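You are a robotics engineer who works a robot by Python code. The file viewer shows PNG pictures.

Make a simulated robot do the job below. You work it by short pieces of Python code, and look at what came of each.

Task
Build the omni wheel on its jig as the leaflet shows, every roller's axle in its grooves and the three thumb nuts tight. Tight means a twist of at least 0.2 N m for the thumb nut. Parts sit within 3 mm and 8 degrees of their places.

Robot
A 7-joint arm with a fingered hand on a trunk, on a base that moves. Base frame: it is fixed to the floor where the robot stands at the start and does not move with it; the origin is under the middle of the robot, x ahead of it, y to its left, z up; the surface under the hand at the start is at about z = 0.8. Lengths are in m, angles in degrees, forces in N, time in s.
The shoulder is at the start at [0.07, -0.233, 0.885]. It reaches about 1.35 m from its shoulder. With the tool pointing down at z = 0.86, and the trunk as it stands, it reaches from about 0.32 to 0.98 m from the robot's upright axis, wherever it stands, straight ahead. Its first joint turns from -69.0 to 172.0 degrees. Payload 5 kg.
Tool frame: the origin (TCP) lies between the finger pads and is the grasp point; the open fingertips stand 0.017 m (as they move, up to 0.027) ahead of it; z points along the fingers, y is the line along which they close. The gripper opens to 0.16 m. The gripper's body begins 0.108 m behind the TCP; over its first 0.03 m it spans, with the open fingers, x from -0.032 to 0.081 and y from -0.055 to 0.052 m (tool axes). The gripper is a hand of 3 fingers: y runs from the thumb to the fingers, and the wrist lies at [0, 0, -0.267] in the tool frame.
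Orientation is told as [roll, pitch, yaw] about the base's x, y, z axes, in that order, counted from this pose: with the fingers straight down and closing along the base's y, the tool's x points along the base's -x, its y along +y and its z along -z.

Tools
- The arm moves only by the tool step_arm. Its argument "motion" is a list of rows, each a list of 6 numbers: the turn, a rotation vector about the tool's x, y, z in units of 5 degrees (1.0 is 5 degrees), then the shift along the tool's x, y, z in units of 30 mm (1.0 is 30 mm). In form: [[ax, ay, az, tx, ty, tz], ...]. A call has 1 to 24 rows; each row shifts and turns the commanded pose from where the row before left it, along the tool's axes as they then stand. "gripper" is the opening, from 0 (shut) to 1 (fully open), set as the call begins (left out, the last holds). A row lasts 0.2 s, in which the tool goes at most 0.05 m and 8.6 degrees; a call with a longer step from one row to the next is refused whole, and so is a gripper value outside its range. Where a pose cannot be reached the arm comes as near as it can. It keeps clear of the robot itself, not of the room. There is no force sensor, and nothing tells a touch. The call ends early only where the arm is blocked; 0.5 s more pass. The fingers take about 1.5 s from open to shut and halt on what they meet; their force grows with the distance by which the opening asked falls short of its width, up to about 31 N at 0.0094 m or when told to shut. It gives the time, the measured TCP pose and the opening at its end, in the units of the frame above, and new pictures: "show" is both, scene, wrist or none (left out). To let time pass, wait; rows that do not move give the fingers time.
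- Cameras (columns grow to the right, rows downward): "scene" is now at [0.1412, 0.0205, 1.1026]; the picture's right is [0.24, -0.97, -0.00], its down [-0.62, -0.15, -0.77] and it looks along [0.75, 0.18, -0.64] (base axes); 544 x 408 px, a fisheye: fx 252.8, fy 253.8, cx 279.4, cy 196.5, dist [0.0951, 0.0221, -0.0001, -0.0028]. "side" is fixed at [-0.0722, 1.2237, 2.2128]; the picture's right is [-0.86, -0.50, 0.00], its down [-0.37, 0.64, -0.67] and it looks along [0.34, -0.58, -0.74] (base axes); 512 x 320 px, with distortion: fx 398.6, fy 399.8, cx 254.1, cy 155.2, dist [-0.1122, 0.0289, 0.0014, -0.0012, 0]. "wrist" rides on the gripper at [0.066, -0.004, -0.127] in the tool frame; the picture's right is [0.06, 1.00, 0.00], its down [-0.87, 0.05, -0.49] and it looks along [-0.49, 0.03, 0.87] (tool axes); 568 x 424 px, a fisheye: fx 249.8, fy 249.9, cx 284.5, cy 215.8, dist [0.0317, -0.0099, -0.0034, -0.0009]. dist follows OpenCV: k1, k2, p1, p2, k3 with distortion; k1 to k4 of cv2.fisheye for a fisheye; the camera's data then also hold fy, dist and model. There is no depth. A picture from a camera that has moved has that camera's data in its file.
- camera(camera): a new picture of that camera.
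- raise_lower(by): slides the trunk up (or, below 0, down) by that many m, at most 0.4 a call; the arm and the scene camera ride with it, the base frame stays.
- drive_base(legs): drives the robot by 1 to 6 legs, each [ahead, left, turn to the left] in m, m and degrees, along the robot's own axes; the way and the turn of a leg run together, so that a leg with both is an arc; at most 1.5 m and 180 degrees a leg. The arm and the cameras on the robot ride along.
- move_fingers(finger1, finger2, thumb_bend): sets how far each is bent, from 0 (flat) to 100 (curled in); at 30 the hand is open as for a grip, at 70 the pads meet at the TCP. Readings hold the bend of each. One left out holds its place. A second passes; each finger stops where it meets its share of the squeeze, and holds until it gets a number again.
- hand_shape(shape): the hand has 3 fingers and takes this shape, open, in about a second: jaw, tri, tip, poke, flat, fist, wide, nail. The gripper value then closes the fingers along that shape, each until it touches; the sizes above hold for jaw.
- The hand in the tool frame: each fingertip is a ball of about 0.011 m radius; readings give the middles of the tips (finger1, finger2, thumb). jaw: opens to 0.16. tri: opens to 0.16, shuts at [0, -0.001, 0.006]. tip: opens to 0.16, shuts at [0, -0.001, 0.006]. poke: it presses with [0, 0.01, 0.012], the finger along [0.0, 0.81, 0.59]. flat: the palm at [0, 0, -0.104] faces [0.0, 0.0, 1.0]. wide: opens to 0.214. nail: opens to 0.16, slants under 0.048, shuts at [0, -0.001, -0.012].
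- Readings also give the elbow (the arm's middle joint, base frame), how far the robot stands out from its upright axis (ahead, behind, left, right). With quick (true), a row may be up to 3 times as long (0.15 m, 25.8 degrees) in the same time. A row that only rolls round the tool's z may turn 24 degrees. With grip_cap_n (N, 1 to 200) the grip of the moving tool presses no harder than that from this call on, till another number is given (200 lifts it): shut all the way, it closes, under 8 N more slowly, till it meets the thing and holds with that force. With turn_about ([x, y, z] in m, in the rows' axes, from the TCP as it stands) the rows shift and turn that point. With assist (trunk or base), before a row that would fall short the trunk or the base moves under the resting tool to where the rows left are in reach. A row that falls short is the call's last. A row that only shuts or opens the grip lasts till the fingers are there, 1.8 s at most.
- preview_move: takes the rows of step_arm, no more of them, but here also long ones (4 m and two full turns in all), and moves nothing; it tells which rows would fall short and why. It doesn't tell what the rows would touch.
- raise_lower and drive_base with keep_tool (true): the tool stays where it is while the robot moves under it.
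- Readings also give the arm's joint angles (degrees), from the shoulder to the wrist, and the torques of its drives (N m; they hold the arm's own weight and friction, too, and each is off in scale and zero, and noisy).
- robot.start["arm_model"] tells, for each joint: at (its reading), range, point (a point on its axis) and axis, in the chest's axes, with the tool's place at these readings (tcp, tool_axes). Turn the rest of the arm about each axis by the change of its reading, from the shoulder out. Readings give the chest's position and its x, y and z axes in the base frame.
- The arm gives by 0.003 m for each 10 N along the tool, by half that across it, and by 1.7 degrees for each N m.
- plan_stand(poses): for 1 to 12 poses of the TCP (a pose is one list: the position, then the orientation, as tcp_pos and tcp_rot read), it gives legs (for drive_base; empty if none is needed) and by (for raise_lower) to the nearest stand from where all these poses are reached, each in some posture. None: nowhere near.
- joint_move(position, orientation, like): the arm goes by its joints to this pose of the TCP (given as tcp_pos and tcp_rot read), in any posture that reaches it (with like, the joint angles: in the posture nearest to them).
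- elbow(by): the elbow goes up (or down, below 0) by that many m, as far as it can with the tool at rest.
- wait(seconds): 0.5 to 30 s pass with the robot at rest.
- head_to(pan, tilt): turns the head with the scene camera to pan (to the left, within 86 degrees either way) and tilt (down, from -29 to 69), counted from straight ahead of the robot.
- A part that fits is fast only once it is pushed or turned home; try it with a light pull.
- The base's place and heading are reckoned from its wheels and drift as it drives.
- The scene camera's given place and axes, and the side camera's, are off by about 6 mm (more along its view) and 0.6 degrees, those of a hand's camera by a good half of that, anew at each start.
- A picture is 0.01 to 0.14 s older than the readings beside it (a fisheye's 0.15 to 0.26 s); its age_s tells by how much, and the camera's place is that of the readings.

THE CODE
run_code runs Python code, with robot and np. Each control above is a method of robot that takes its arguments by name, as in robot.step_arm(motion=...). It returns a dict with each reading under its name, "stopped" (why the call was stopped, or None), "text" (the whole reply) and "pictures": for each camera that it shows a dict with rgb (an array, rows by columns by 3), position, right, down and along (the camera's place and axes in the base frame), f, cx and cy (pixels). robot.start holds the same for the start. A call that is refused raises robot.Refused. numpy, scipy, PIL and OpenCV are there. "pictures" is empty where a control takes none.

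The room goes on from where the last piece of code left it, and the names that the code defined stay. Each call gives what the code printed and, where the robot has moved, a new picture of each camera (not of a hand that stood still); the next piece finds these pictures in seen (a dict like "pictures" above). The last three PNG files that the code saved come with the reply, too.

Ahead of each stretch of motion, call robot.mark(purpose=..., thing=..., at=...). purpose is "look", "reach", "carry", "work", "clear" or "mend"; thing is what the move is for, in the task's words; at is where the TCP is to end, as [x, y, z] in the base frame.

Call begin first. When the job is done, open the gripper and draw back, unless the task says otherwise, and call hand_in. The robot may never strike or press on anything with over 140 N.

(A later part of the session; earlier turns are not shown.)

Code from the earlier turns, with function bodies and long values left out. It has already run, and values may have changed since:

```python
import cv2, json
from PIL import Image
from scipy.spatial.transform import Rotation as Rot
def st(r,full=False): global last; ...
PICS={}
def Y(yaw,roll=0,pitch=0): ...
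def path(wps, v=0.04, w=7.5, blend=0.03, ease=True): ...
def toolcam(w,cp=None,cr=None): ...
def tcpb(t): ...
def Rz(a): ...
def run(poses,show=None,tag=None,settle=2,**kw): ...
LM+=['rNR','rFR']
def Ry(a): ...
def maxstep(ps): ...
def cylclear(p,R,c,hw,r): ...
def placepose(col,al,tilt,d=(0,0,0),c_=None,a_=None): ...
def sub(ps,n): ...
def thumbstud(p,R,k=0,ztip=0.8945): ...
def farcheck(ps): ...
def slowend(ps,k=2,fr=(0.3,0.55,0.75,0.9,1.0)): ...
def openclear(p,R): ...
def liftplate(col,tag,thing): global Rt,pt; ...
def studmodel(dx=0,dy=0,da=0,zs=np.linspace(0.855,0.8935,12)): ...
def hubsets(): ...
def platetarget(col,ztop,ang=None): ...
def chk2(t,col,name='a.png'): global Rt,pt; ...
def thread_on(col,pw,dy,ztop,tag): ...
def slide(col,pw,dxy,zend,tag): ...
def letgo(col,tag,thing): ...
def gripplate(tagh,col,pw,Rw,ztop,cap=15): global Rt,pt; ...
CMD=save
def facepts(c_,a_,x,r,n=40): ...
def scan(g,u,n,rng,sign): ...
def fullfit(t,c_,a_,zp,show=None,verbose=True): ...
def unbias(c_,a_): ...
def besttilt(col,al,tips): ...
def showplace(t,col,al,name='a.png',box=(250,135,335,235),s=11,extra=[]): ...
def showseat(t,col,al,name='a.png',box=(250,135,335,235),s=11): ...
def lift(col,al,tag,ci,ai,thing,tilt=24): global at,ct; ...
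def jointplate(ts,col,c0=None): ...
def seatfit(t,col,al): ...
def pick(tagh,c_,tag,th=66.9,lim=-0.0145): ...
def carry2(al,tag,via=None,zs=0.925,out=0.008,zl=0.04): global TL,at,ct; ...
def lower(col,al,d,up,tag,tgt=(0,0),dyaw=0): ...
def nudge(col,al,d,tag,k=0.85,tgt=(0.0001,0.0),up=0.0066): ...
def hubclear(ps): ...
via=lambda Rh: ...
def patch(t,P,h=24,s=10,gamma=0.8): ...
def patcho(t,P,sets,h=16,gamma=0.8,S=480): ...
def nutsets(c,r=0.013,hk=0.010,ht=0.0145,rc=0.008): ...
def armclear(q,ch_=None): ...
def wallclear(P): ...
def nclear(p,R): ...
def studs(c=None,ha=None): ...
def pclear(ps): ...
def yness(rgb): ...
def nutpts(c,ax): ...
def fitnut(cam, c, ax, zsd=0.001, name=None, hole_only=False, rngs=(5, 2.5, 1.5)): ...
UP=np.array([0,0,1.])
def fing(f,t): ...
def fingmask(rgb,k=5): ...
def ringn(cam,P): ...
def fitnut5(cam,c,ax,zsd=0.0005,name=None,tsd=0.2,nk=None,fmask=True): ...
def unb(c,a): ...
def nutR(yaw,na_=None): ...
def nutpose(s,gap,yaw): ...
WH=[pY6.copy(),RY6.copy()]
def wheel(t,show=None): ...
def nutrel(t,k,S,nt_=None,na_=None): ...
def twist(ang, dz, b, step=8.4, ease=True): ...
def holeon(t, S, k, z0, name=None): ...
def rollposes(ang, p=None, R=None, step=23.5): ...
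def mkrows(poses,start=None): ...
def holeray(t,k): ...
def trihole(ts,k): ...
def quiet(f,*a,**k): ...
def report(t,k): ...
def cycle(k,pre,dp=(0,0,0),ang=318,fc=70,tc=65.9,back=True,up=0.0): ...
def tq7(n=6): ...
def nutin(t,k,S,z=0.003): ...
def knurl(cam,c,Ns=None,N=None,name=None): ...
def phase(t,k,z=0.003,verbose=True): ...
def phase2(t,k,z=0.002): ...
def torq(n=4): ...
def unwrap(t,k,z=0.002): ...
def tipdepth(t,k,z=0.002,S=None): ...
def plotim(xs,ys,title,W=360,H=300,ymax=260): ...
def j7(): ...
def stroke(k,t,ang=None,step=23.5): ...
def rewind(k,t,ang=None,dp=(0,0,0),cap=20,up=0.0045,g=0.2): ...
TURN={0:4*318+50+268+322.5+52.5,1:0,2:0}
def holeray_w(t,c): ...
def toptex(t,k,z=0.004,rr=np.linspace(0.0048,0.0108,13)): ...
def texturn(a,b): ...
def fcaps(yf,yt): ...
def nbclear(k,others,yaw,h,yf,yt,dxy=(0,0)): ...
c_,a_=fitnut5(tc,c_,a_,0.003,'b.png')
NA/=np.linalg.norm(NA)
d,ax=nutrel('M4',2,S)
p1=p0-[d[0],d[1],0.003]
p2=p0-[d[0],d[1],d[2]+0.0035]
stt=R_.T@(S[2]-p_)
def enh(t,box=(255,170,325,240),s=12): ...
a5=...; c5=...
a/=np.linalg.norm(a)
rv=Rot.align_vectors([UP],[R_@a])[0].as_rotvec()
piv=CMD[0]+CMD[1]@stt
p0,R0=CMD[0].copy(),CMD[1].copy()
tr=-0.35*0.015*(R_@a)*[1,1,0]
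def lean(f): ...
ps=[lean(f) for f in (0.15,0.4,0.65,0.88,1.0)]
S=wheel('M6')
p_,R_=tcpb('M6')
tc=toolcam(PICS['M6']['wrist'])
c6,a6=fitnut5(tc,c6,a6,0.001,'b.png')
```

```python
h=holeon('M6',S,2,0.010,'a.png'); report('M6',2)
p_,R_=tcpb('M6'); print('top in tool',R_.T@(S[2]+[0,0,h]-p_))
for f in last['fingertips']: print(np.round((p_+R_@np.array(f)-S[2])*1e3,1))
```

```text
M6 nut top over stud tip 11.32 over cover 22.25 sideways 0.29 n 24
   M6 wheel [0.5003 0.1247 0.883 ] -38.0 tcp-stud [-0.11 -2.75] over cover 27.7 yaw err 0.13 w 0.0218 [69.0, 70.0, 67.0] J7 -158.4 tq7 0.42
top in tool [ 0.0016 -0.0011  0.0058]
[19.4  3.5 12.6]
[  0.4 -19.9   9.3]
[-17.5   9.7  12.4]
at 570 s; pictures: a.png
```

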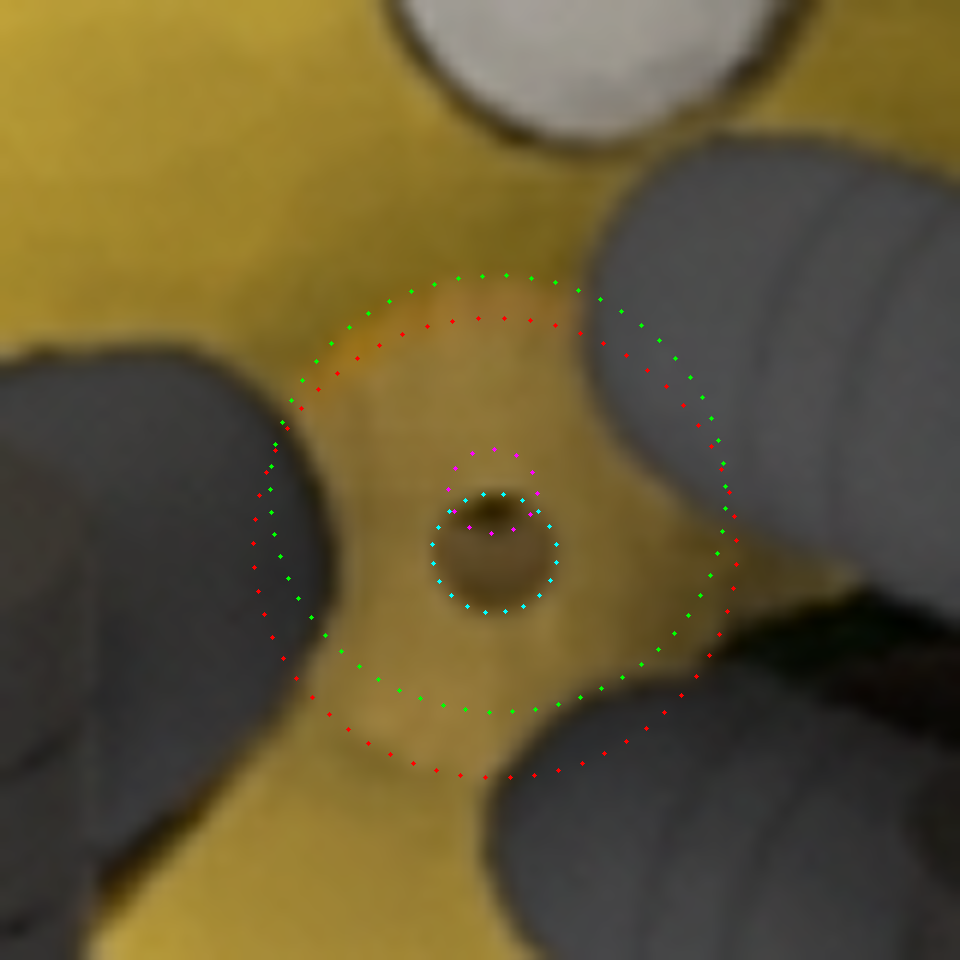

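```python
S5=quiet(wheel,'M5'); p5,R5=tcpb('M5'); cm=PICS['M5']['cmd'][0]; e=p5-S5[2]; print(e,(p5-WH[0])[2])
PC2=cm-[e[0],e[1],(p5-WH[0])[2]-0.0235]; print(PC2)
robot.mark(purpose='work',thing='thumb nut 2: run it down its stud',at=[0.4812,0.102,0.9065])
p0,R0=CMD[0].copy(),CMD[1].copy(); RS2=Y(242)
ps=[(p0,R0),(p0,R0)]+path([(PC2,RS2)],v=0.003,w=3.5)
run(ps,gripper=0.2,grip_cap_n=20,tag='M7',settle=1); S=report('M7',2); h=holeon('M7',S,2,0.008,'a.png'); print(last['fingertips'])
```

```text
[0.0009 0.0008 0.0179] 0.028872918960058835
[0.4829 0.1043 0.9068]
t 571.6 pos [0.4817, 0.1015, 0.9065] rot [0.3, -0.1, -117.7] w 0.0314 stopped None q [99.4, 31.4, -124.7, 122.7, -60.8, -9.1, -155.7]
   err mm [-1.2 -2.8 -0.3] deg [-0.23 -0.22  0.3 ]
M7 tcp est [0.482  0.1018 0.9068] minus cmd mm [-0.8 -2.5 -0. ] deg [-0.26 -0.2   0.26]
   M7 wheel [0.4997 0.1289 0.8813] -37.17 tcp-stud [0.9  0.06] over cover 24.2 yaw err 0.19 w 0.0314 [62.0, 62.0, 62.0] J7 -155.7 tq7 -0.01
M7 nut top over stud tip 7.34 over cover 18.27 sideways -0.22 n 24
[[0.0154, 0.0269, 0.007], [-0.0148, 0.026, 0.006], [0.0003, -0.0282, 0.005]]
at 572 s; pictures: scene, wrist, side, a.png
```

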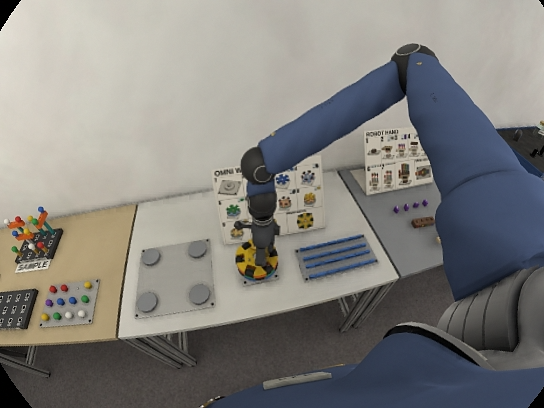

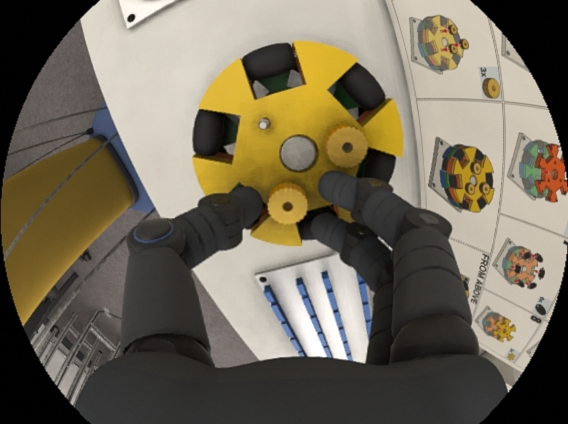

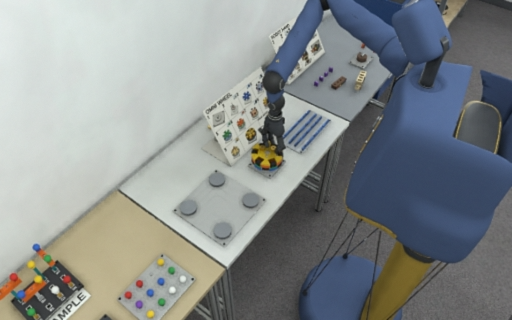

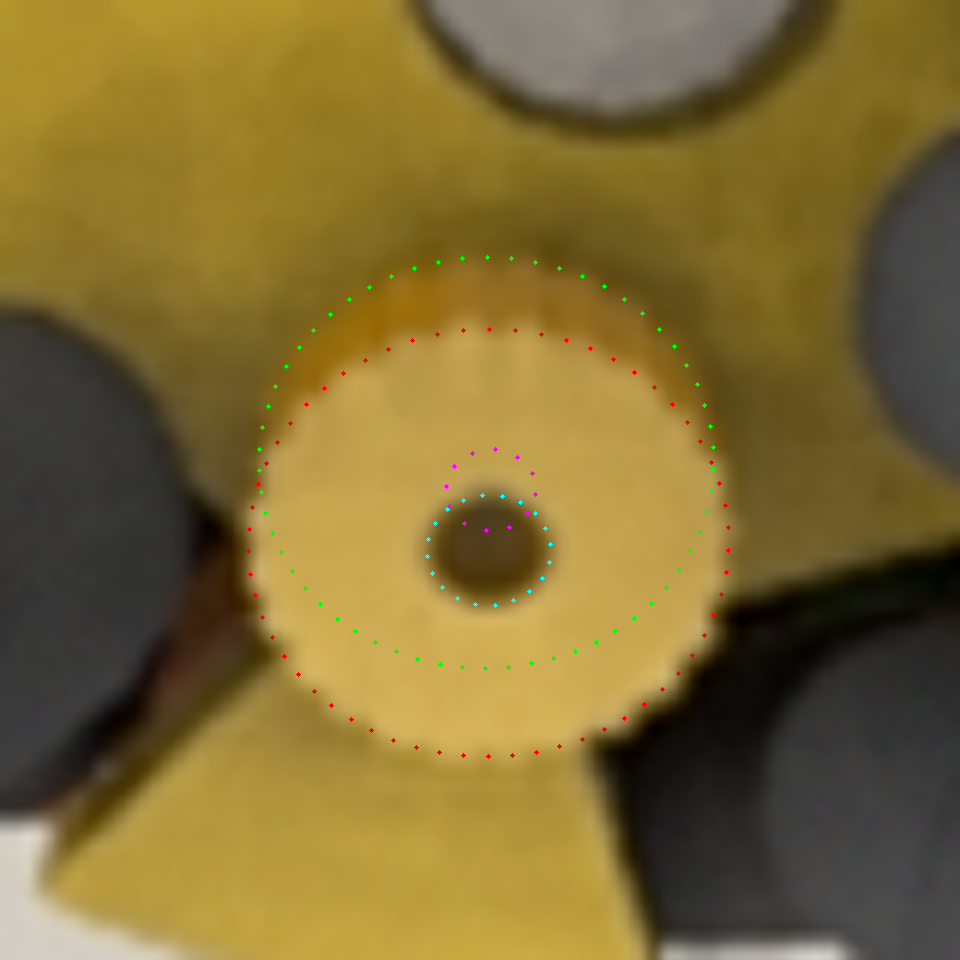

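```python
LM[:]=['rFL','rNL','rNR','rFR']
def back(t,k,ang,pe,up=0.008,cap=10,g=0.2):
    # open, rise, wind back by ang and come down again at pe
    p0=CMD[0].copy(); R0=CMD[1].copy(); ph_=np.r_[(p0[:2]+pe[:2])/2,p0[2]+up]
    ps=[(p0+(ph_-p0)*0.35,R0),(p0+(ph_-p0)*0.8,R0),(ph_,R0@Rz(-6))]
    n=int(np.ceil((ang-18)/23.7)); ps+=[(ph_,R0@Rz(-6-(ang-18)*(i+1)/n)) for i in range(n)]
    ps+=[((ph_+pe)/2,R0@Rz(-(ang-4))),(pe,R0@Rz(-ang))]
    quiet(run,ps,gripper=g,grip_cap_n=cap,tag=t,settle=1); S=report(t,k); return S
def turn(k,ang,f=70,th=65.9,t=None,step=23.5):
    fing(f,th); quiet(run,rollposes(-ang,step=step),tag=t,settle=0); TURN[k]+=ang; print('    end',last['tcp_pos'],last['tcp_rot'],last['bend'],last['joint angles'][6],last['joint torques'][6],[x[1] for x in last['fingertips']])
quiet(run,[(CMD[0]+[-0.0009,0,-0.0013],CMD[1])],grip_cap_n=10)
PC2=CMD[0].copy()
turn(2,311,t='N1a'); S=report('N1a',2)
S=back('N1',2,311,PC2-[0,0,0.0006]); holeon('N1',S,2,0.007,'a.png'); trihole(['N1a','N1'],2)
```

```text
t 573.4 pos [0.4803, 0.1021, 0.9036] rot [0.3, -0.2, -117.9] w 0.0255 stopped None q [99.2, 31.3, -124.7, 122.6, -60.7, -9.2, -155.6]
    [[0.0145, 0.0155, 0.0072], [-0.0152, 0.0148, 0.0071], [0.0003, -0.0221, 0.0048]] [67.0, 67.0, 65.0]
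    end [0.4808, 0.1025, 0.904] [0.3, -0.2, -69.2] [69.0, 68.0, 65.0] 153.9 0.08 [0.0136, 0.0145, -0.023]
   N1a wheel [0.5005 0.1252 0.8833] -37.86 tcp-stud [0.29 0.85] over cover 21.1 yaw err -0.18 w 0.0238 [69.0, 68.0, 65.0] J7 153.9 tq7 0.08
   N1 wheel [0.5009 0.1261 0.8836] -37.82 tcp-stud [-0.81  0.62] over cover 19.7 yaw err 0.39 w 0.0327 [62.0, 62.0, 62.0] J7 -155.1 tq7 0.26
N1 nut top over stud tip 6.85 over cover 17.77 sideways -0.12 n 24
yellow p [0.5005 0.1252 0.8833] rpy [  0.     0.   -37.86] n 85 med px 0.12 sd [0.05 0.04 0.12 1.33] 
yellow p [0.5009 0.1261 0.8836] rpy [  0.     0.   -37.82] n 111 med px 0.16 sd [0.04 0.04 0.09 1.11] 
['N1a', 'N1'] nut top over cover mm 17.77 xy - stud [-0.14 -0.01] miss [0.03 0.03]
at 582 s; pictures: scene, wrist, side, a.png
```

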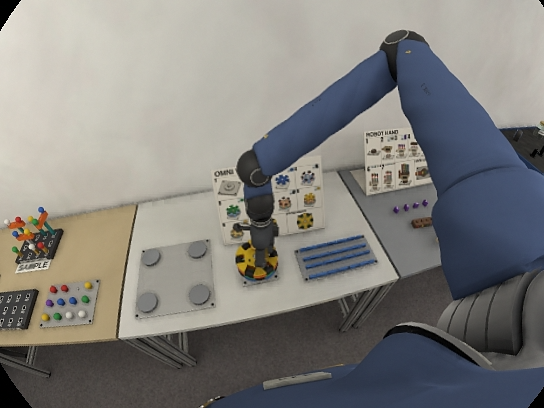

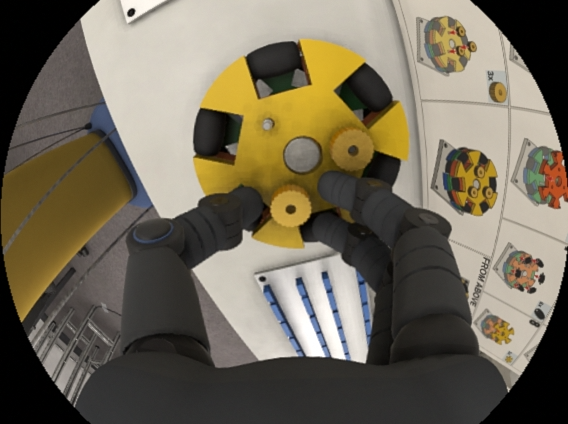

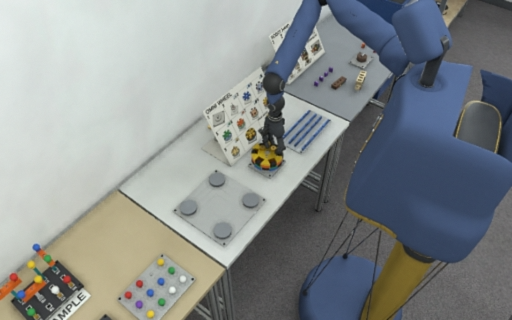

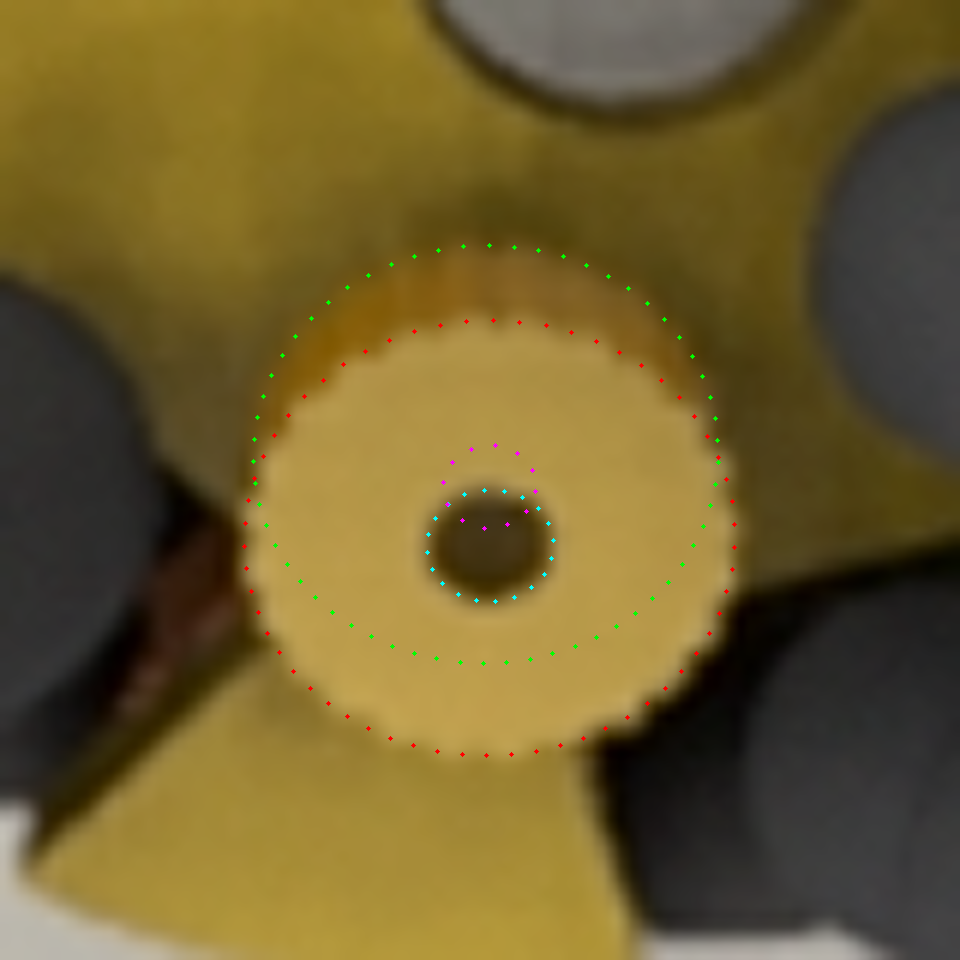

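```python
pe=CMD[0]+[0.0003,-0.0006,0.0011]
turn(2,311); S=back('N2',2,311,pe); holeon('N2',S,2,0.006)
turn(2,311); S=back('N3',2,311,pe); holeon('N3',S,2,0.005,'a.png'); phase2('N3',2,0.004)
```

```text
t 583.2 pos [0.4805, 0.1029, 0.9027] rot [0.2, -0.1, -117.8] w 0.0259 stopped None q [102.3, 29.1, -129.7, 122.7, -56.0, -8.3, -155.0]
    [[0.016, 0.0165, 0.0068], [-0.0155, 0.0157, 0.0067], [0.0, -0.0221, 0.0045]] [67.0, 67.0, 65.0]
    end [0.4822, 0.1048, 0.905] [0.0, -0.2, -69.2] [71.0, 70.0, 64.0] 153.8 0.28 [0.0092, 0.0106, -0.0223]
   N2 wheel [0.5005 0.1255 0.8827] -38.52 tcp-stud [ 0.15 -0.97] over cover 22.4 yaw err 0.21 w 0.0316 [62.0, 62.0, 63.0] J7 -154.8 tq7 0.26
N2 nut top over stud tip 6.34 over cover 17.26 sideways -0.11 n 24
t 592.5 pos [0.4806, 0.1013, 0.9038] rot [0.3, -0.1, -118.0] w 0.0258 stopped None q [102.7, 29.2, -129.8, 122.9, -56.0, -8.2, -154.7]
    [[0.0149, 0.016, 0.0066], [-0.015, 0.0173, 0.008], [0.0, -0.0224, 0.0041]] [67.0, 67.0, 65.0]
    end [0.4811, 0.1023, 0.9036] [0.0, -0.3, -69.2] [68.0, 68.0, 66.0] 154.1 0.03 [0.0128, 0.0148, -0.0222]
   N3 wheel [0.5002 0.1249 0.8824] -37.32 tcp-stud [-0.02 -0.05] over cover 22.3 yaw err 0.37 w 0.0331 [62.0, 62.0, 62.0] J7 -154.9 tq7 0.27
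N3 nut top over stud tip 5.3 over cover 16.22 sideways -0.02 n 24
   N3 knurl on wheel 4.8 amp 6.5
at 601 s; pictures: scene, wrist, side, a.png
```

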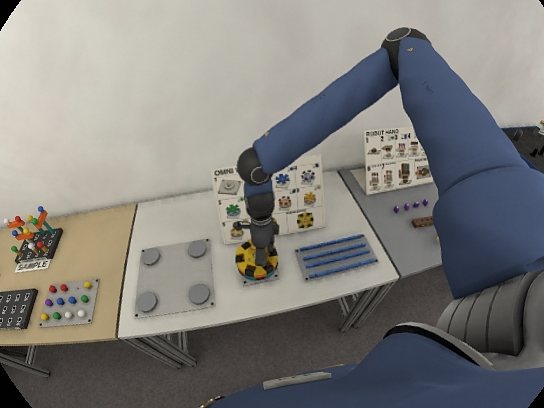

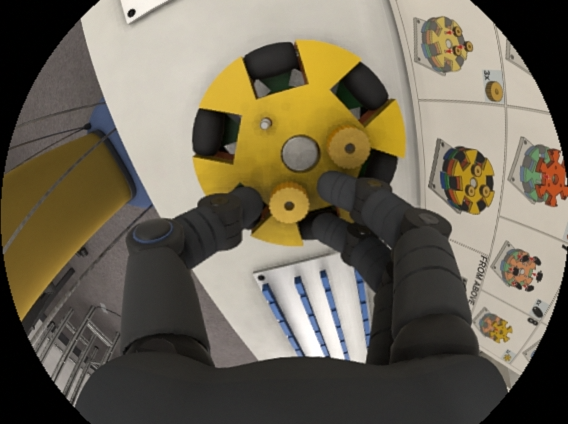

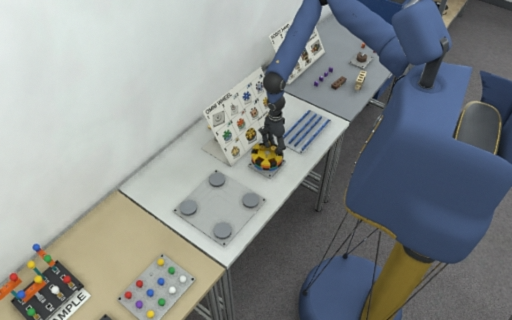

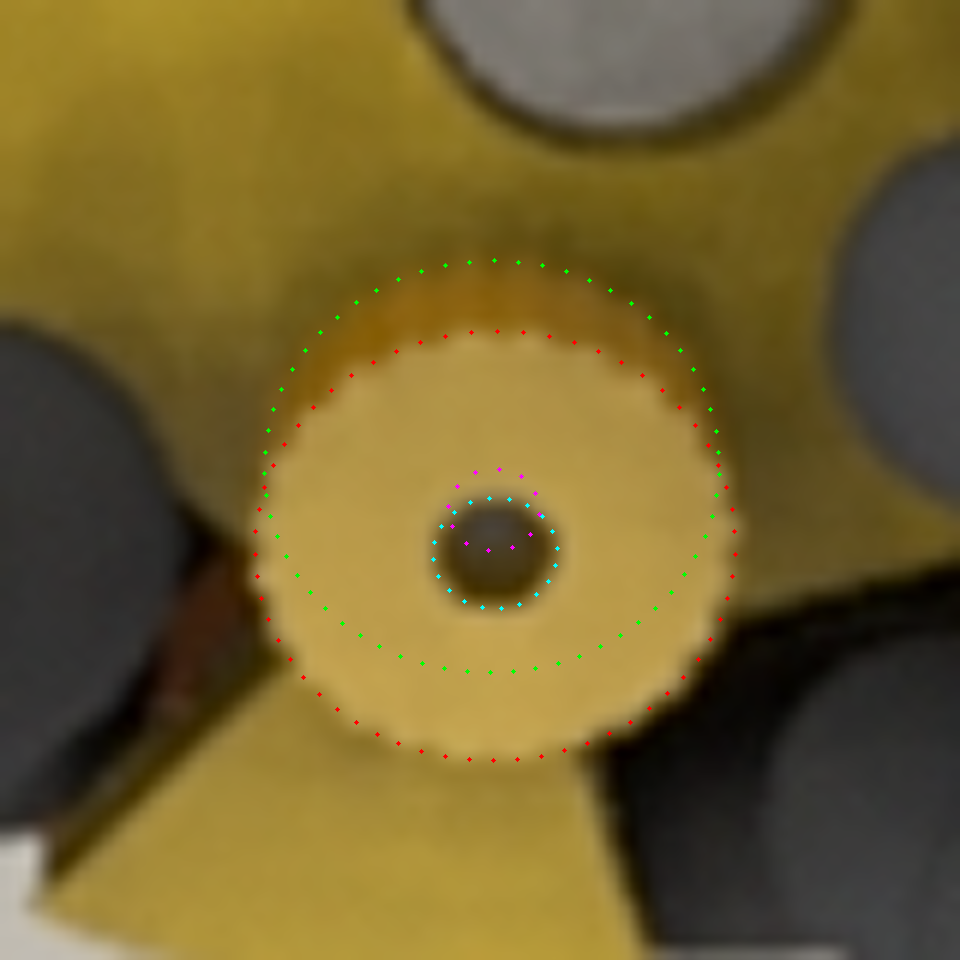

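```python
turn(2,311,t='N4a'); S=report('N4a',2); pe=pe+[0,-0.0003,-0.0014]
S=back('N4',2,311,pe,cap=17,up=0.0075); holeon('N4',S,2,0.0045,'a.png'); trihole(['N4a','N4'],2); phase2('N4a',2,0.004); phase2('N4',2,0.004); nutin('N4',2,S,0.004); phase2('N4',0,0.004); trihole(['N4a','N4'],0)
```

```text
t 601.9 pos [0.4798, 0.1004, 0.9042] rot [0.3, 0.1, -117.7] w 0.0265 stopped None q [103.0, 29.3, -129.8, 123.1, -55.9, -8.0, -154.9]
    [[0.0156, 0.0172, 0.0085], [-0.0151, 0.0145, 0.008], [-0.0003, -0.0221, 0.005]] [66.0, 67.0, 66.0]
    end [0.4808, 0.1015, 0.9039] [0.1, -0.6, -68.8] [69.0, 69.0, 66.0] 153.3 0.1 [0.0112, 0.0133, -0.0208]
   N4a wheel [0.5001 0.1256 0.883 ] -36.67 tcp-stud [-0.35  0.15] over cover 21.7 yaw err 0.15 w 0.021 [69.0, 69.0, 66.0] J7 153.3 tq7 0.1
   N4 wheel [0.5012 0.1263 0.8842] -37.16 tcp-stud [-0.82 -1.2 ] over cover 20.1 yaw err 0.15 w 0.0319 [62.0, 62.0, 62.0] J7 -155.3 tq7 0.19
N4 nut top over stud tip 4.3 over cover 15.22 sideways -0.11 n 24
yellow p [0.5001 0.1256 0.883 ] rpy [  0.     0.   -36.67] n 80 med px 0.18 sd [0.06 0.05 0.14 1.46] 
yellow p [0.5012 0.1263 0.8842] rpy [  0.     0.   -37.16] n 112 med px 0.12 sd [0.03 0.04 0.08 1.02] 
['N4a', 'N4'] nut top over cover mm 15.53 xy - stud [-0.15  0.12] miss [0. 0.]
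   N4a knurl on wheel 5.6 amp 4.0
   N4 knurl on wheel 5.2 amp 7.0
   N4 nut-stud [-0.29 -0.38  3.66] in tool [0.98 0.06 5.52]
   N4 knurl on wheel 0.0 amp 5.8
yellow p [0.5001 0.1256 0.883 ] rpy [  0.     0.   -36.67] n 80 med px 0.18 sd [0.06 0.05 0.14 1.46] 
yellow p [0.5012 0.1263 0.8842] rpy [  0.     0.   -37.16] n 112 med px 0.12 sd [0.03 0.04 0.08 1.02] 
['N4a', 'N4'] nut top over cover mm 42.7 xy - stud [-7.72  3.2 ] miss [1.15 1.15]
at 611 s; pictures: scene, wrist, side, a.png
```

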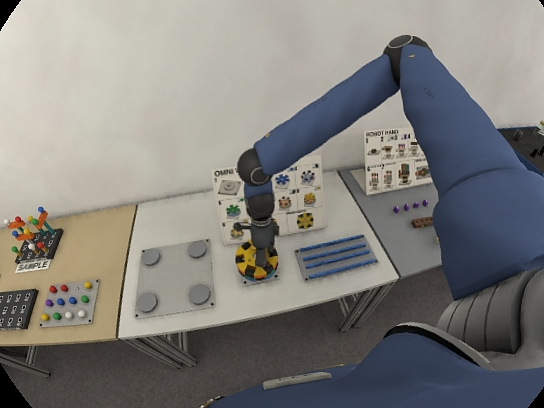

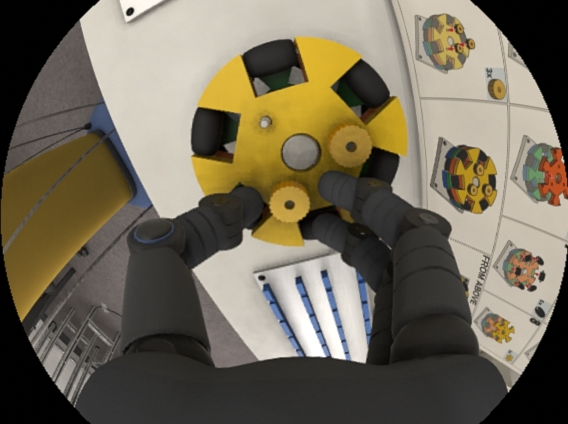

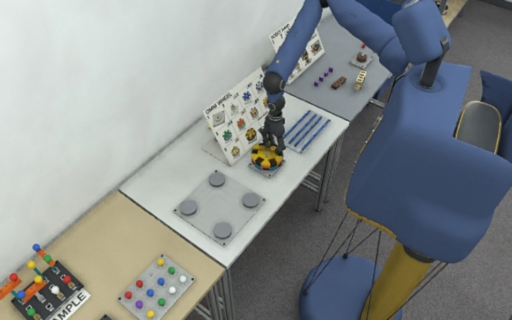

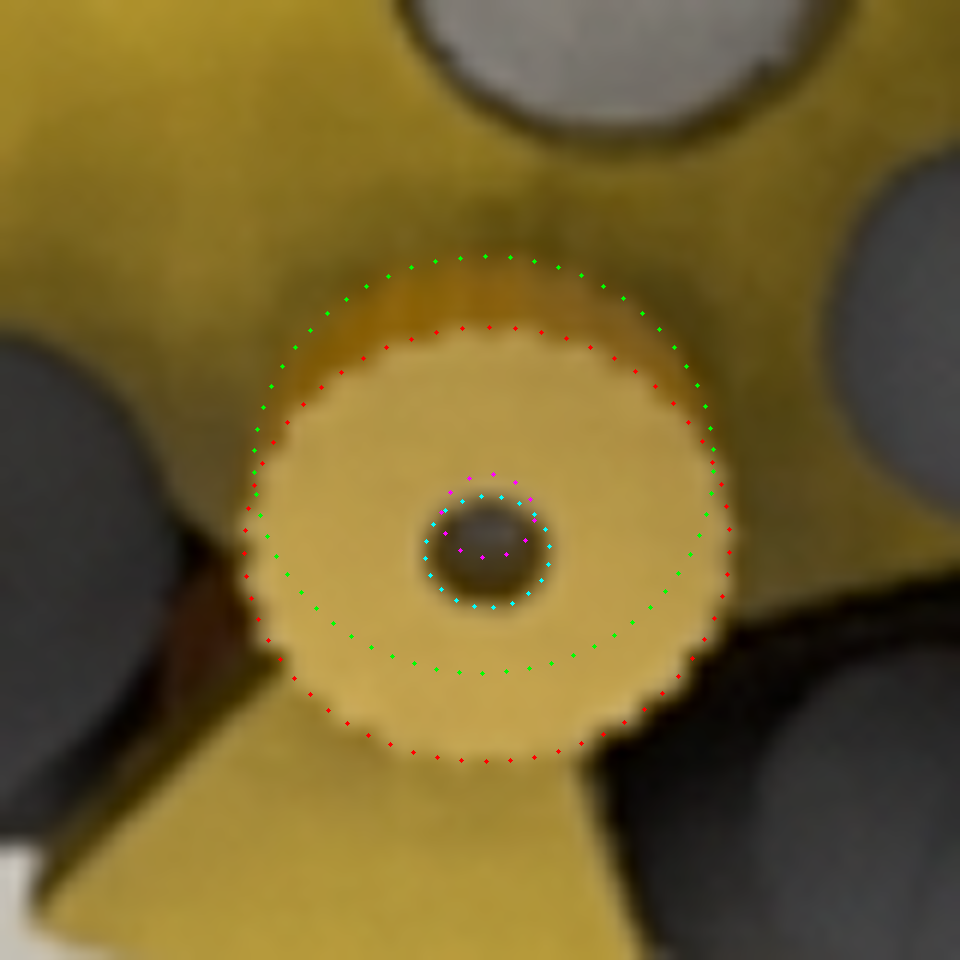

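```python
robot.mark(purpose='work',thing='thumb nut 2: tighten',at=[0.481,0.102,0.903])
quiet(run,[(CMD[0]+[0.0005,0.0008,0],CMD[1])],grip_cap_n=18)
turn(2,203,f=70.2,th=66.3,t='N5a'); S=report('N5a',2); phase2('N5a',2,0.004); nutin('N5a',2,S,0.004); holeon('N5a',S,2,0.004,'a.png'); print(last['fingertips'])
```

```text
t 612.8 pos [0.482, 0.1029, 0.9025] rot [0.3, 0.0, -118.0] w 0.0194 stopped None q [101.1, 30.3, -127.5, 122.7, -58.1, -8.6, -155.3]
    [[0.0147, 0.0112, 0.0069], [-0.0158, 0.0129, 0.0068], [-0.0007, -0.0195, 0.0054]] [69.0, 69.0, 66.0]
    end [0.482, 0.1031, 0.9043] [-0.2, 0.1, 38.9] [71.0, 71.0, 68.0] 46.0 0.29 [0.0087, 0.0082, -0.0201]
   N5a wheel [0.5013 0.1257 0.8836] -38.3 tcp-stud [-0.51  1.08] over cover 20.9 yaw err -0.1 w 0.0173 [71.0, 71.0, 68.0] J7 46.0 tq7 0.29
   N5a knurl on wheel 4.8 amp 4.5
   N5a nut-stud [0.97 1.04 2.08] in tool [-1.13 -0.93  7.94]
N5a nut top over stud tip 4.81 over cover 15.73 sideways 0.07 n 24
[[0.0154, 0.0087, 0.0059], [-0.0153, 0.0082, 0.0064], [-0.0001, -0.0201, 0.0063]]
at 615 s; pictures: scene, wrist, side, a.png
```

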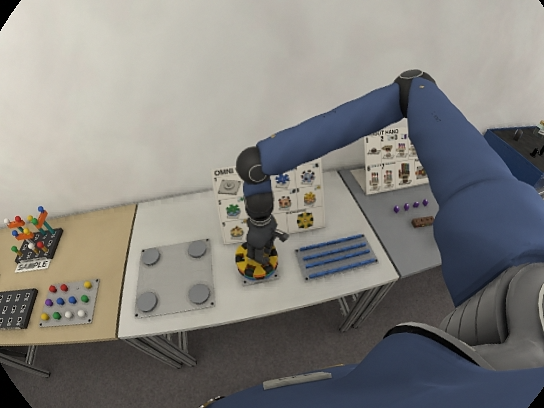

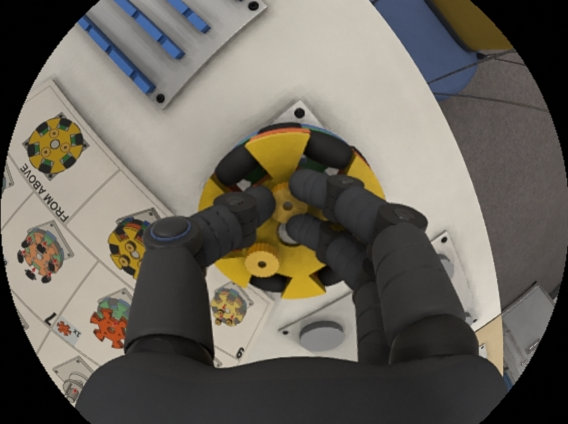

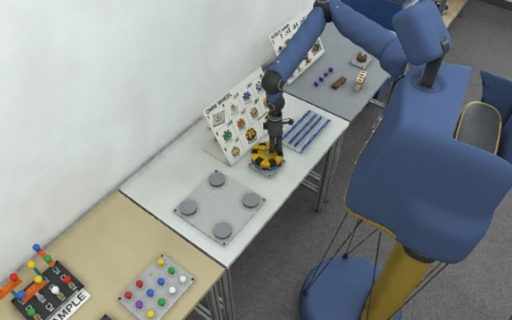

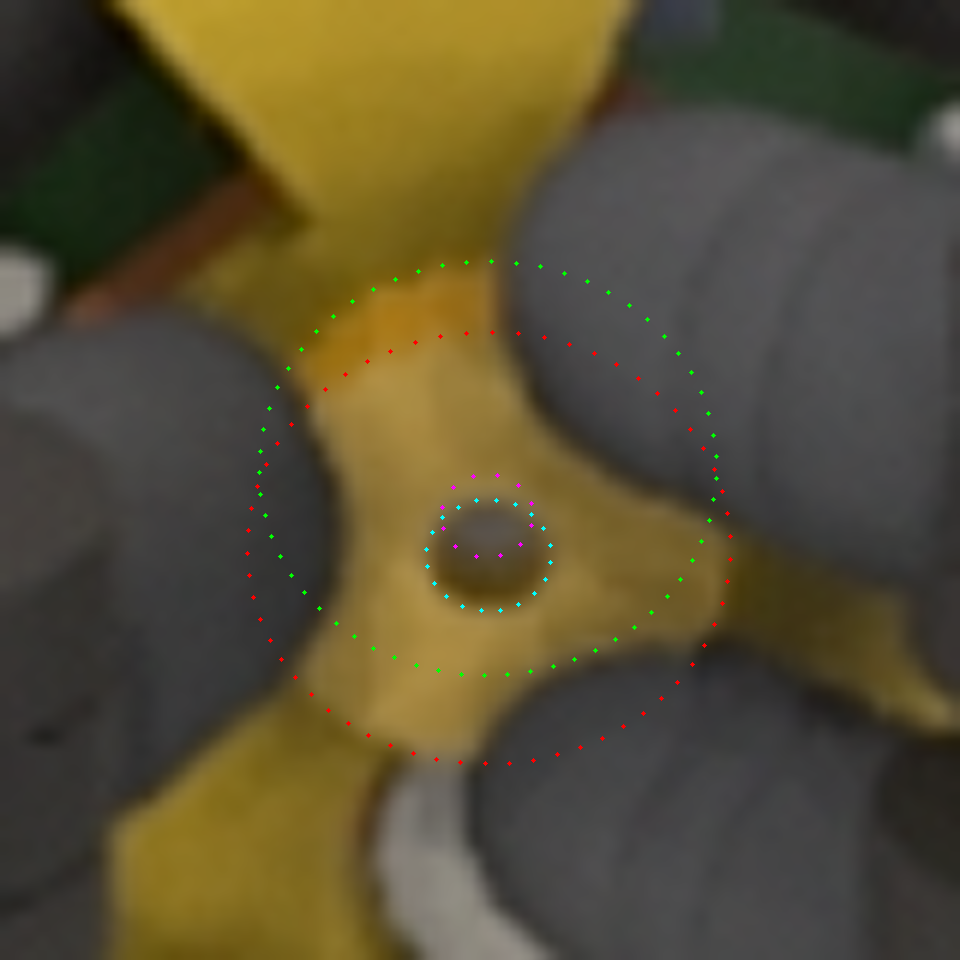

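```python
quiet(run,rollposes(-108),tag='N5b',settle=0); TURN[2]+=108; S=report('N5b',2); print(last['fingertips']); phase2('N5b',2,0.004); holeon('N5b',S,2,0.004,'a.png'); trihole(['N5a','N5b'],2)
```

```text
N5b wheel [0.5007 0.1255 0.8827] -38.55 tcp-stud [ 0.44 -0.39] over cover 20.5 yaw err 0.27 w 0.0222 [69.0, 69.0, 66.0] J7 153.2 tq7 0.12
[[0.0149, 0.012, 0.0071], [-0.015, 0.0117, 0.0063], [-0.0005, -0.0221, 0.0051]]
   N5b knurl on wheel 13.0 amp 3.6
N5b nut top over stud tip 3.96 over cover 14.89 sideways 0.19 n 24
yellow p [0.5013 0.1257 0.8836] rpy [  0.    0.  -38.3] n 83 med px 0.17 sd [0.07 0.07 0.12 1.4 ] 
yellow p [0.5007 0.1255 0.8827] rpy [  0.     0.   -38.55] n 83 med px 0.15 sd [0.05 0.04 0.12 1.37] 
['N5a', 'N5b'] nut top over cover mm 15.22 xy - stud [-0.06  0.25] miss [0.02 0.02]
at 618 s; pictures: scene, wrist, side, a.png
```

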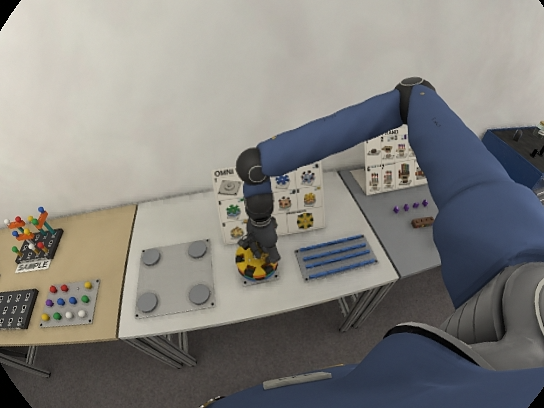

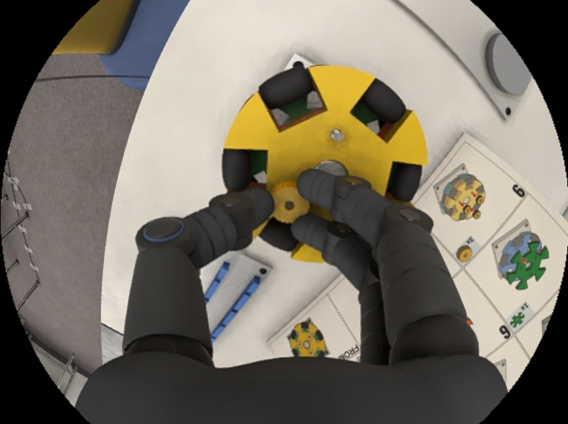

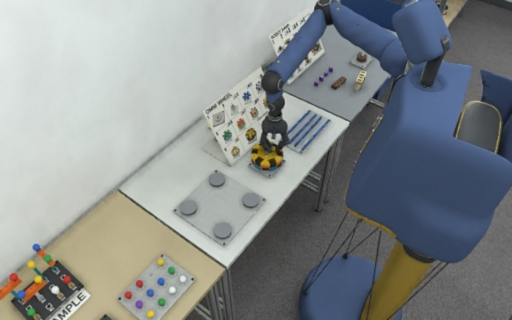

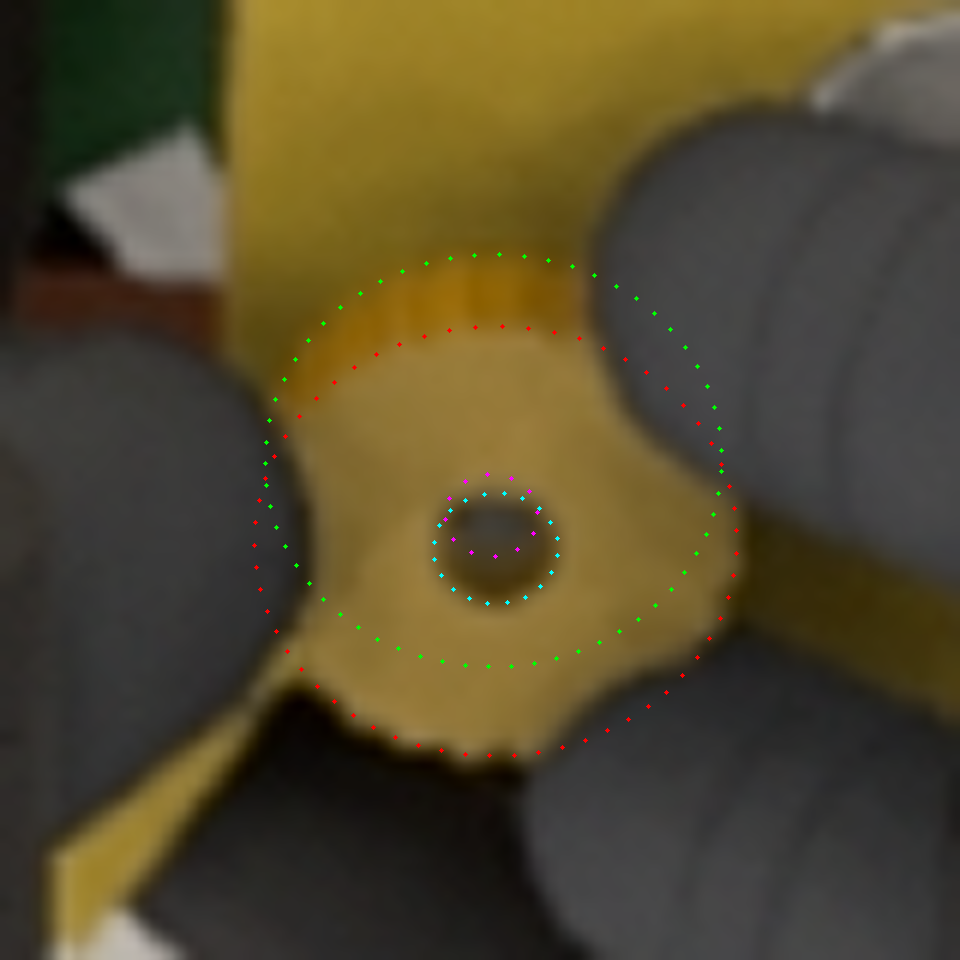

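```python
pe=CMD[0]+[0,0,0.0]
S=back('N5',2,311,pe,cap=18,up=0.0078); phase2('N5',2,0.004); nutin('N5',2,S,0.004); holeon('N5',S,2,0.004)
turn(2,112,f=70.2,th=66.3,t='N6a'); S=report('N6a',2); phase2('N6a',2,0.004); holeon('N6a',S,2,0.004,'a.png'); print(last['fingertips'])
```

```text
N5 wheel [0.5    0.1258 0.8829] -38.25 tcp-stud [ 0.33 -0.61] over cover 20.6 yaw err 0.42 w 0.0314 [62.0, 62.0, 62.0] J7 -155.5 tq7 0.28
   N5 knurl on wheel 12.4 amp 6.2
   N5 nut-stud [-0.24 -0.37  2.43] in tool [-0.03 -0.65  7.2 ]
N5 nut top over stud tip 3.03 over cover 13.95 sideways -0.1 n 24
t 625.6 pos [0.4816, 0.1012, 0.9022] rot [0.1, -0.1, -117.7] w 0.0179 stopped None q [101.5, 29.9, -128.2, 122.6, -57.5, -8.5, -155.4]
    [[0.0148, 0.0088, 0.0063], [-0.0149, 0.01, 0.0061], [-0.0001, -0.0205, 0.0038]] [70.0, 70.0, 65.0]
    end [0.4798, 0.1026, 0.9025] [0.1, 0.4, 130.1] [71.0, 69.0, 66.0] -44.2 0.26 [0.009, 0.0121, -0.0225]
   N6a wheel [0.5002 0.1263 0.884 ] -39.96 tcp-stud [ 0.03 -0.6 ] over cover 19.3 yaw err 0.12 w 0.019 [71.0, 69.0, 66.0] J7 -44.2 tq7 0.26
   N6a knurl on wheel 14.9 amp 11.4
N6a nut top over stud tip 3.94 over cover 14.87 sideways -0.46 n 19
[[0.0147, 0.009, 0.0053], [-0.0149, 0.0121, 0.0055], [-0.0001, -0.0225, 0.0045]]
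at 627 s; pictures: scene, wrist, side, a.png
```

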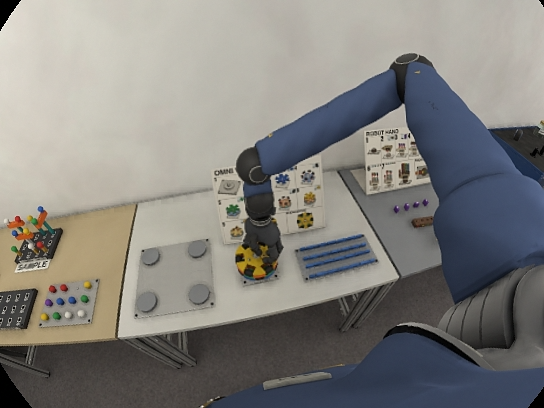

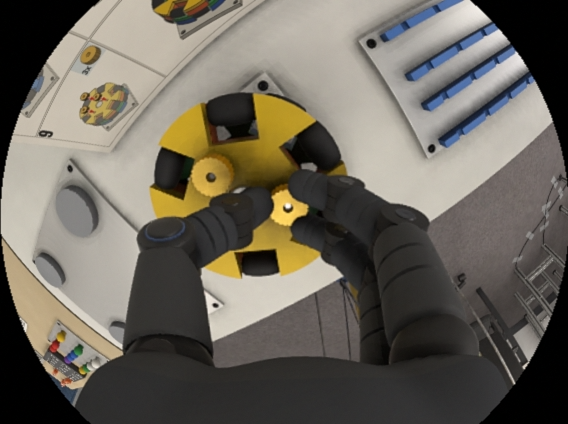

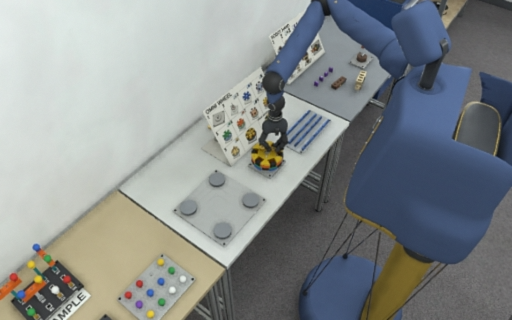

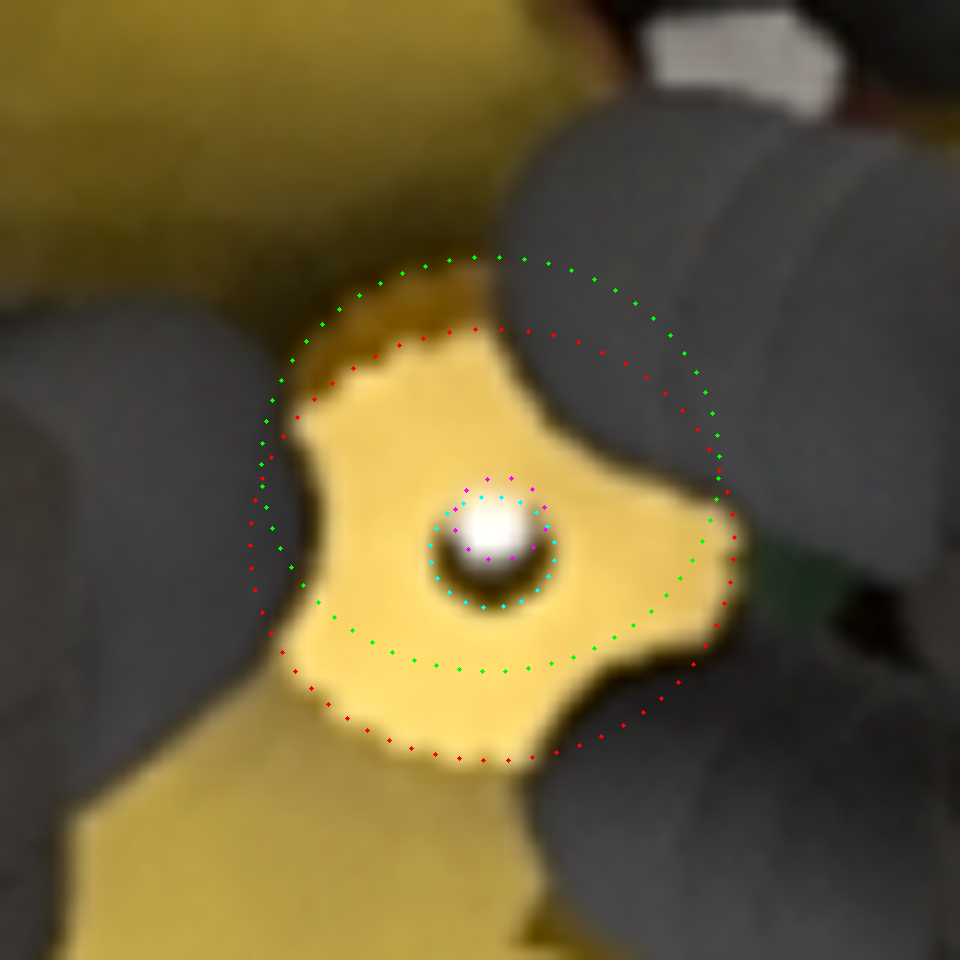

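```python
quiet(run,rollposes(-52),tag='N6b',settle=0); TURN[2]+=52; S=report('N6b',2); print(last['fingertips']); phase2('N6b',2,0.004); holeon('N6b',S,2,0.004,'a.png')
Image.fromarray(np.vstack([unwrap(t,2,0.004) for t in ('N5','N6a','N6b')])).save('b.png')
```

```text
N6b wheel [0.5007 0.1251 0.883 ] -39.09 tcp-stud [ 0.12 -0.08] over cover 21.7 yaw err 0.4 w 0.019 [71.0, 68.0, 66.0] J7 6.6 tq7 0.19
[[0.015, 0.0086, 0.0054], [-0.0151, 0.0141, 0.0071], [-0.0002, -0.0212, 0.0048]]
   N6b knurl on wheel 9.1 amp 9.9
N6b nut top over stud tip 4.31 over cover 15.24 sideways -0.03 n 20
at 629 s; pictures: scene, wrist, side, a.png, b.png
```

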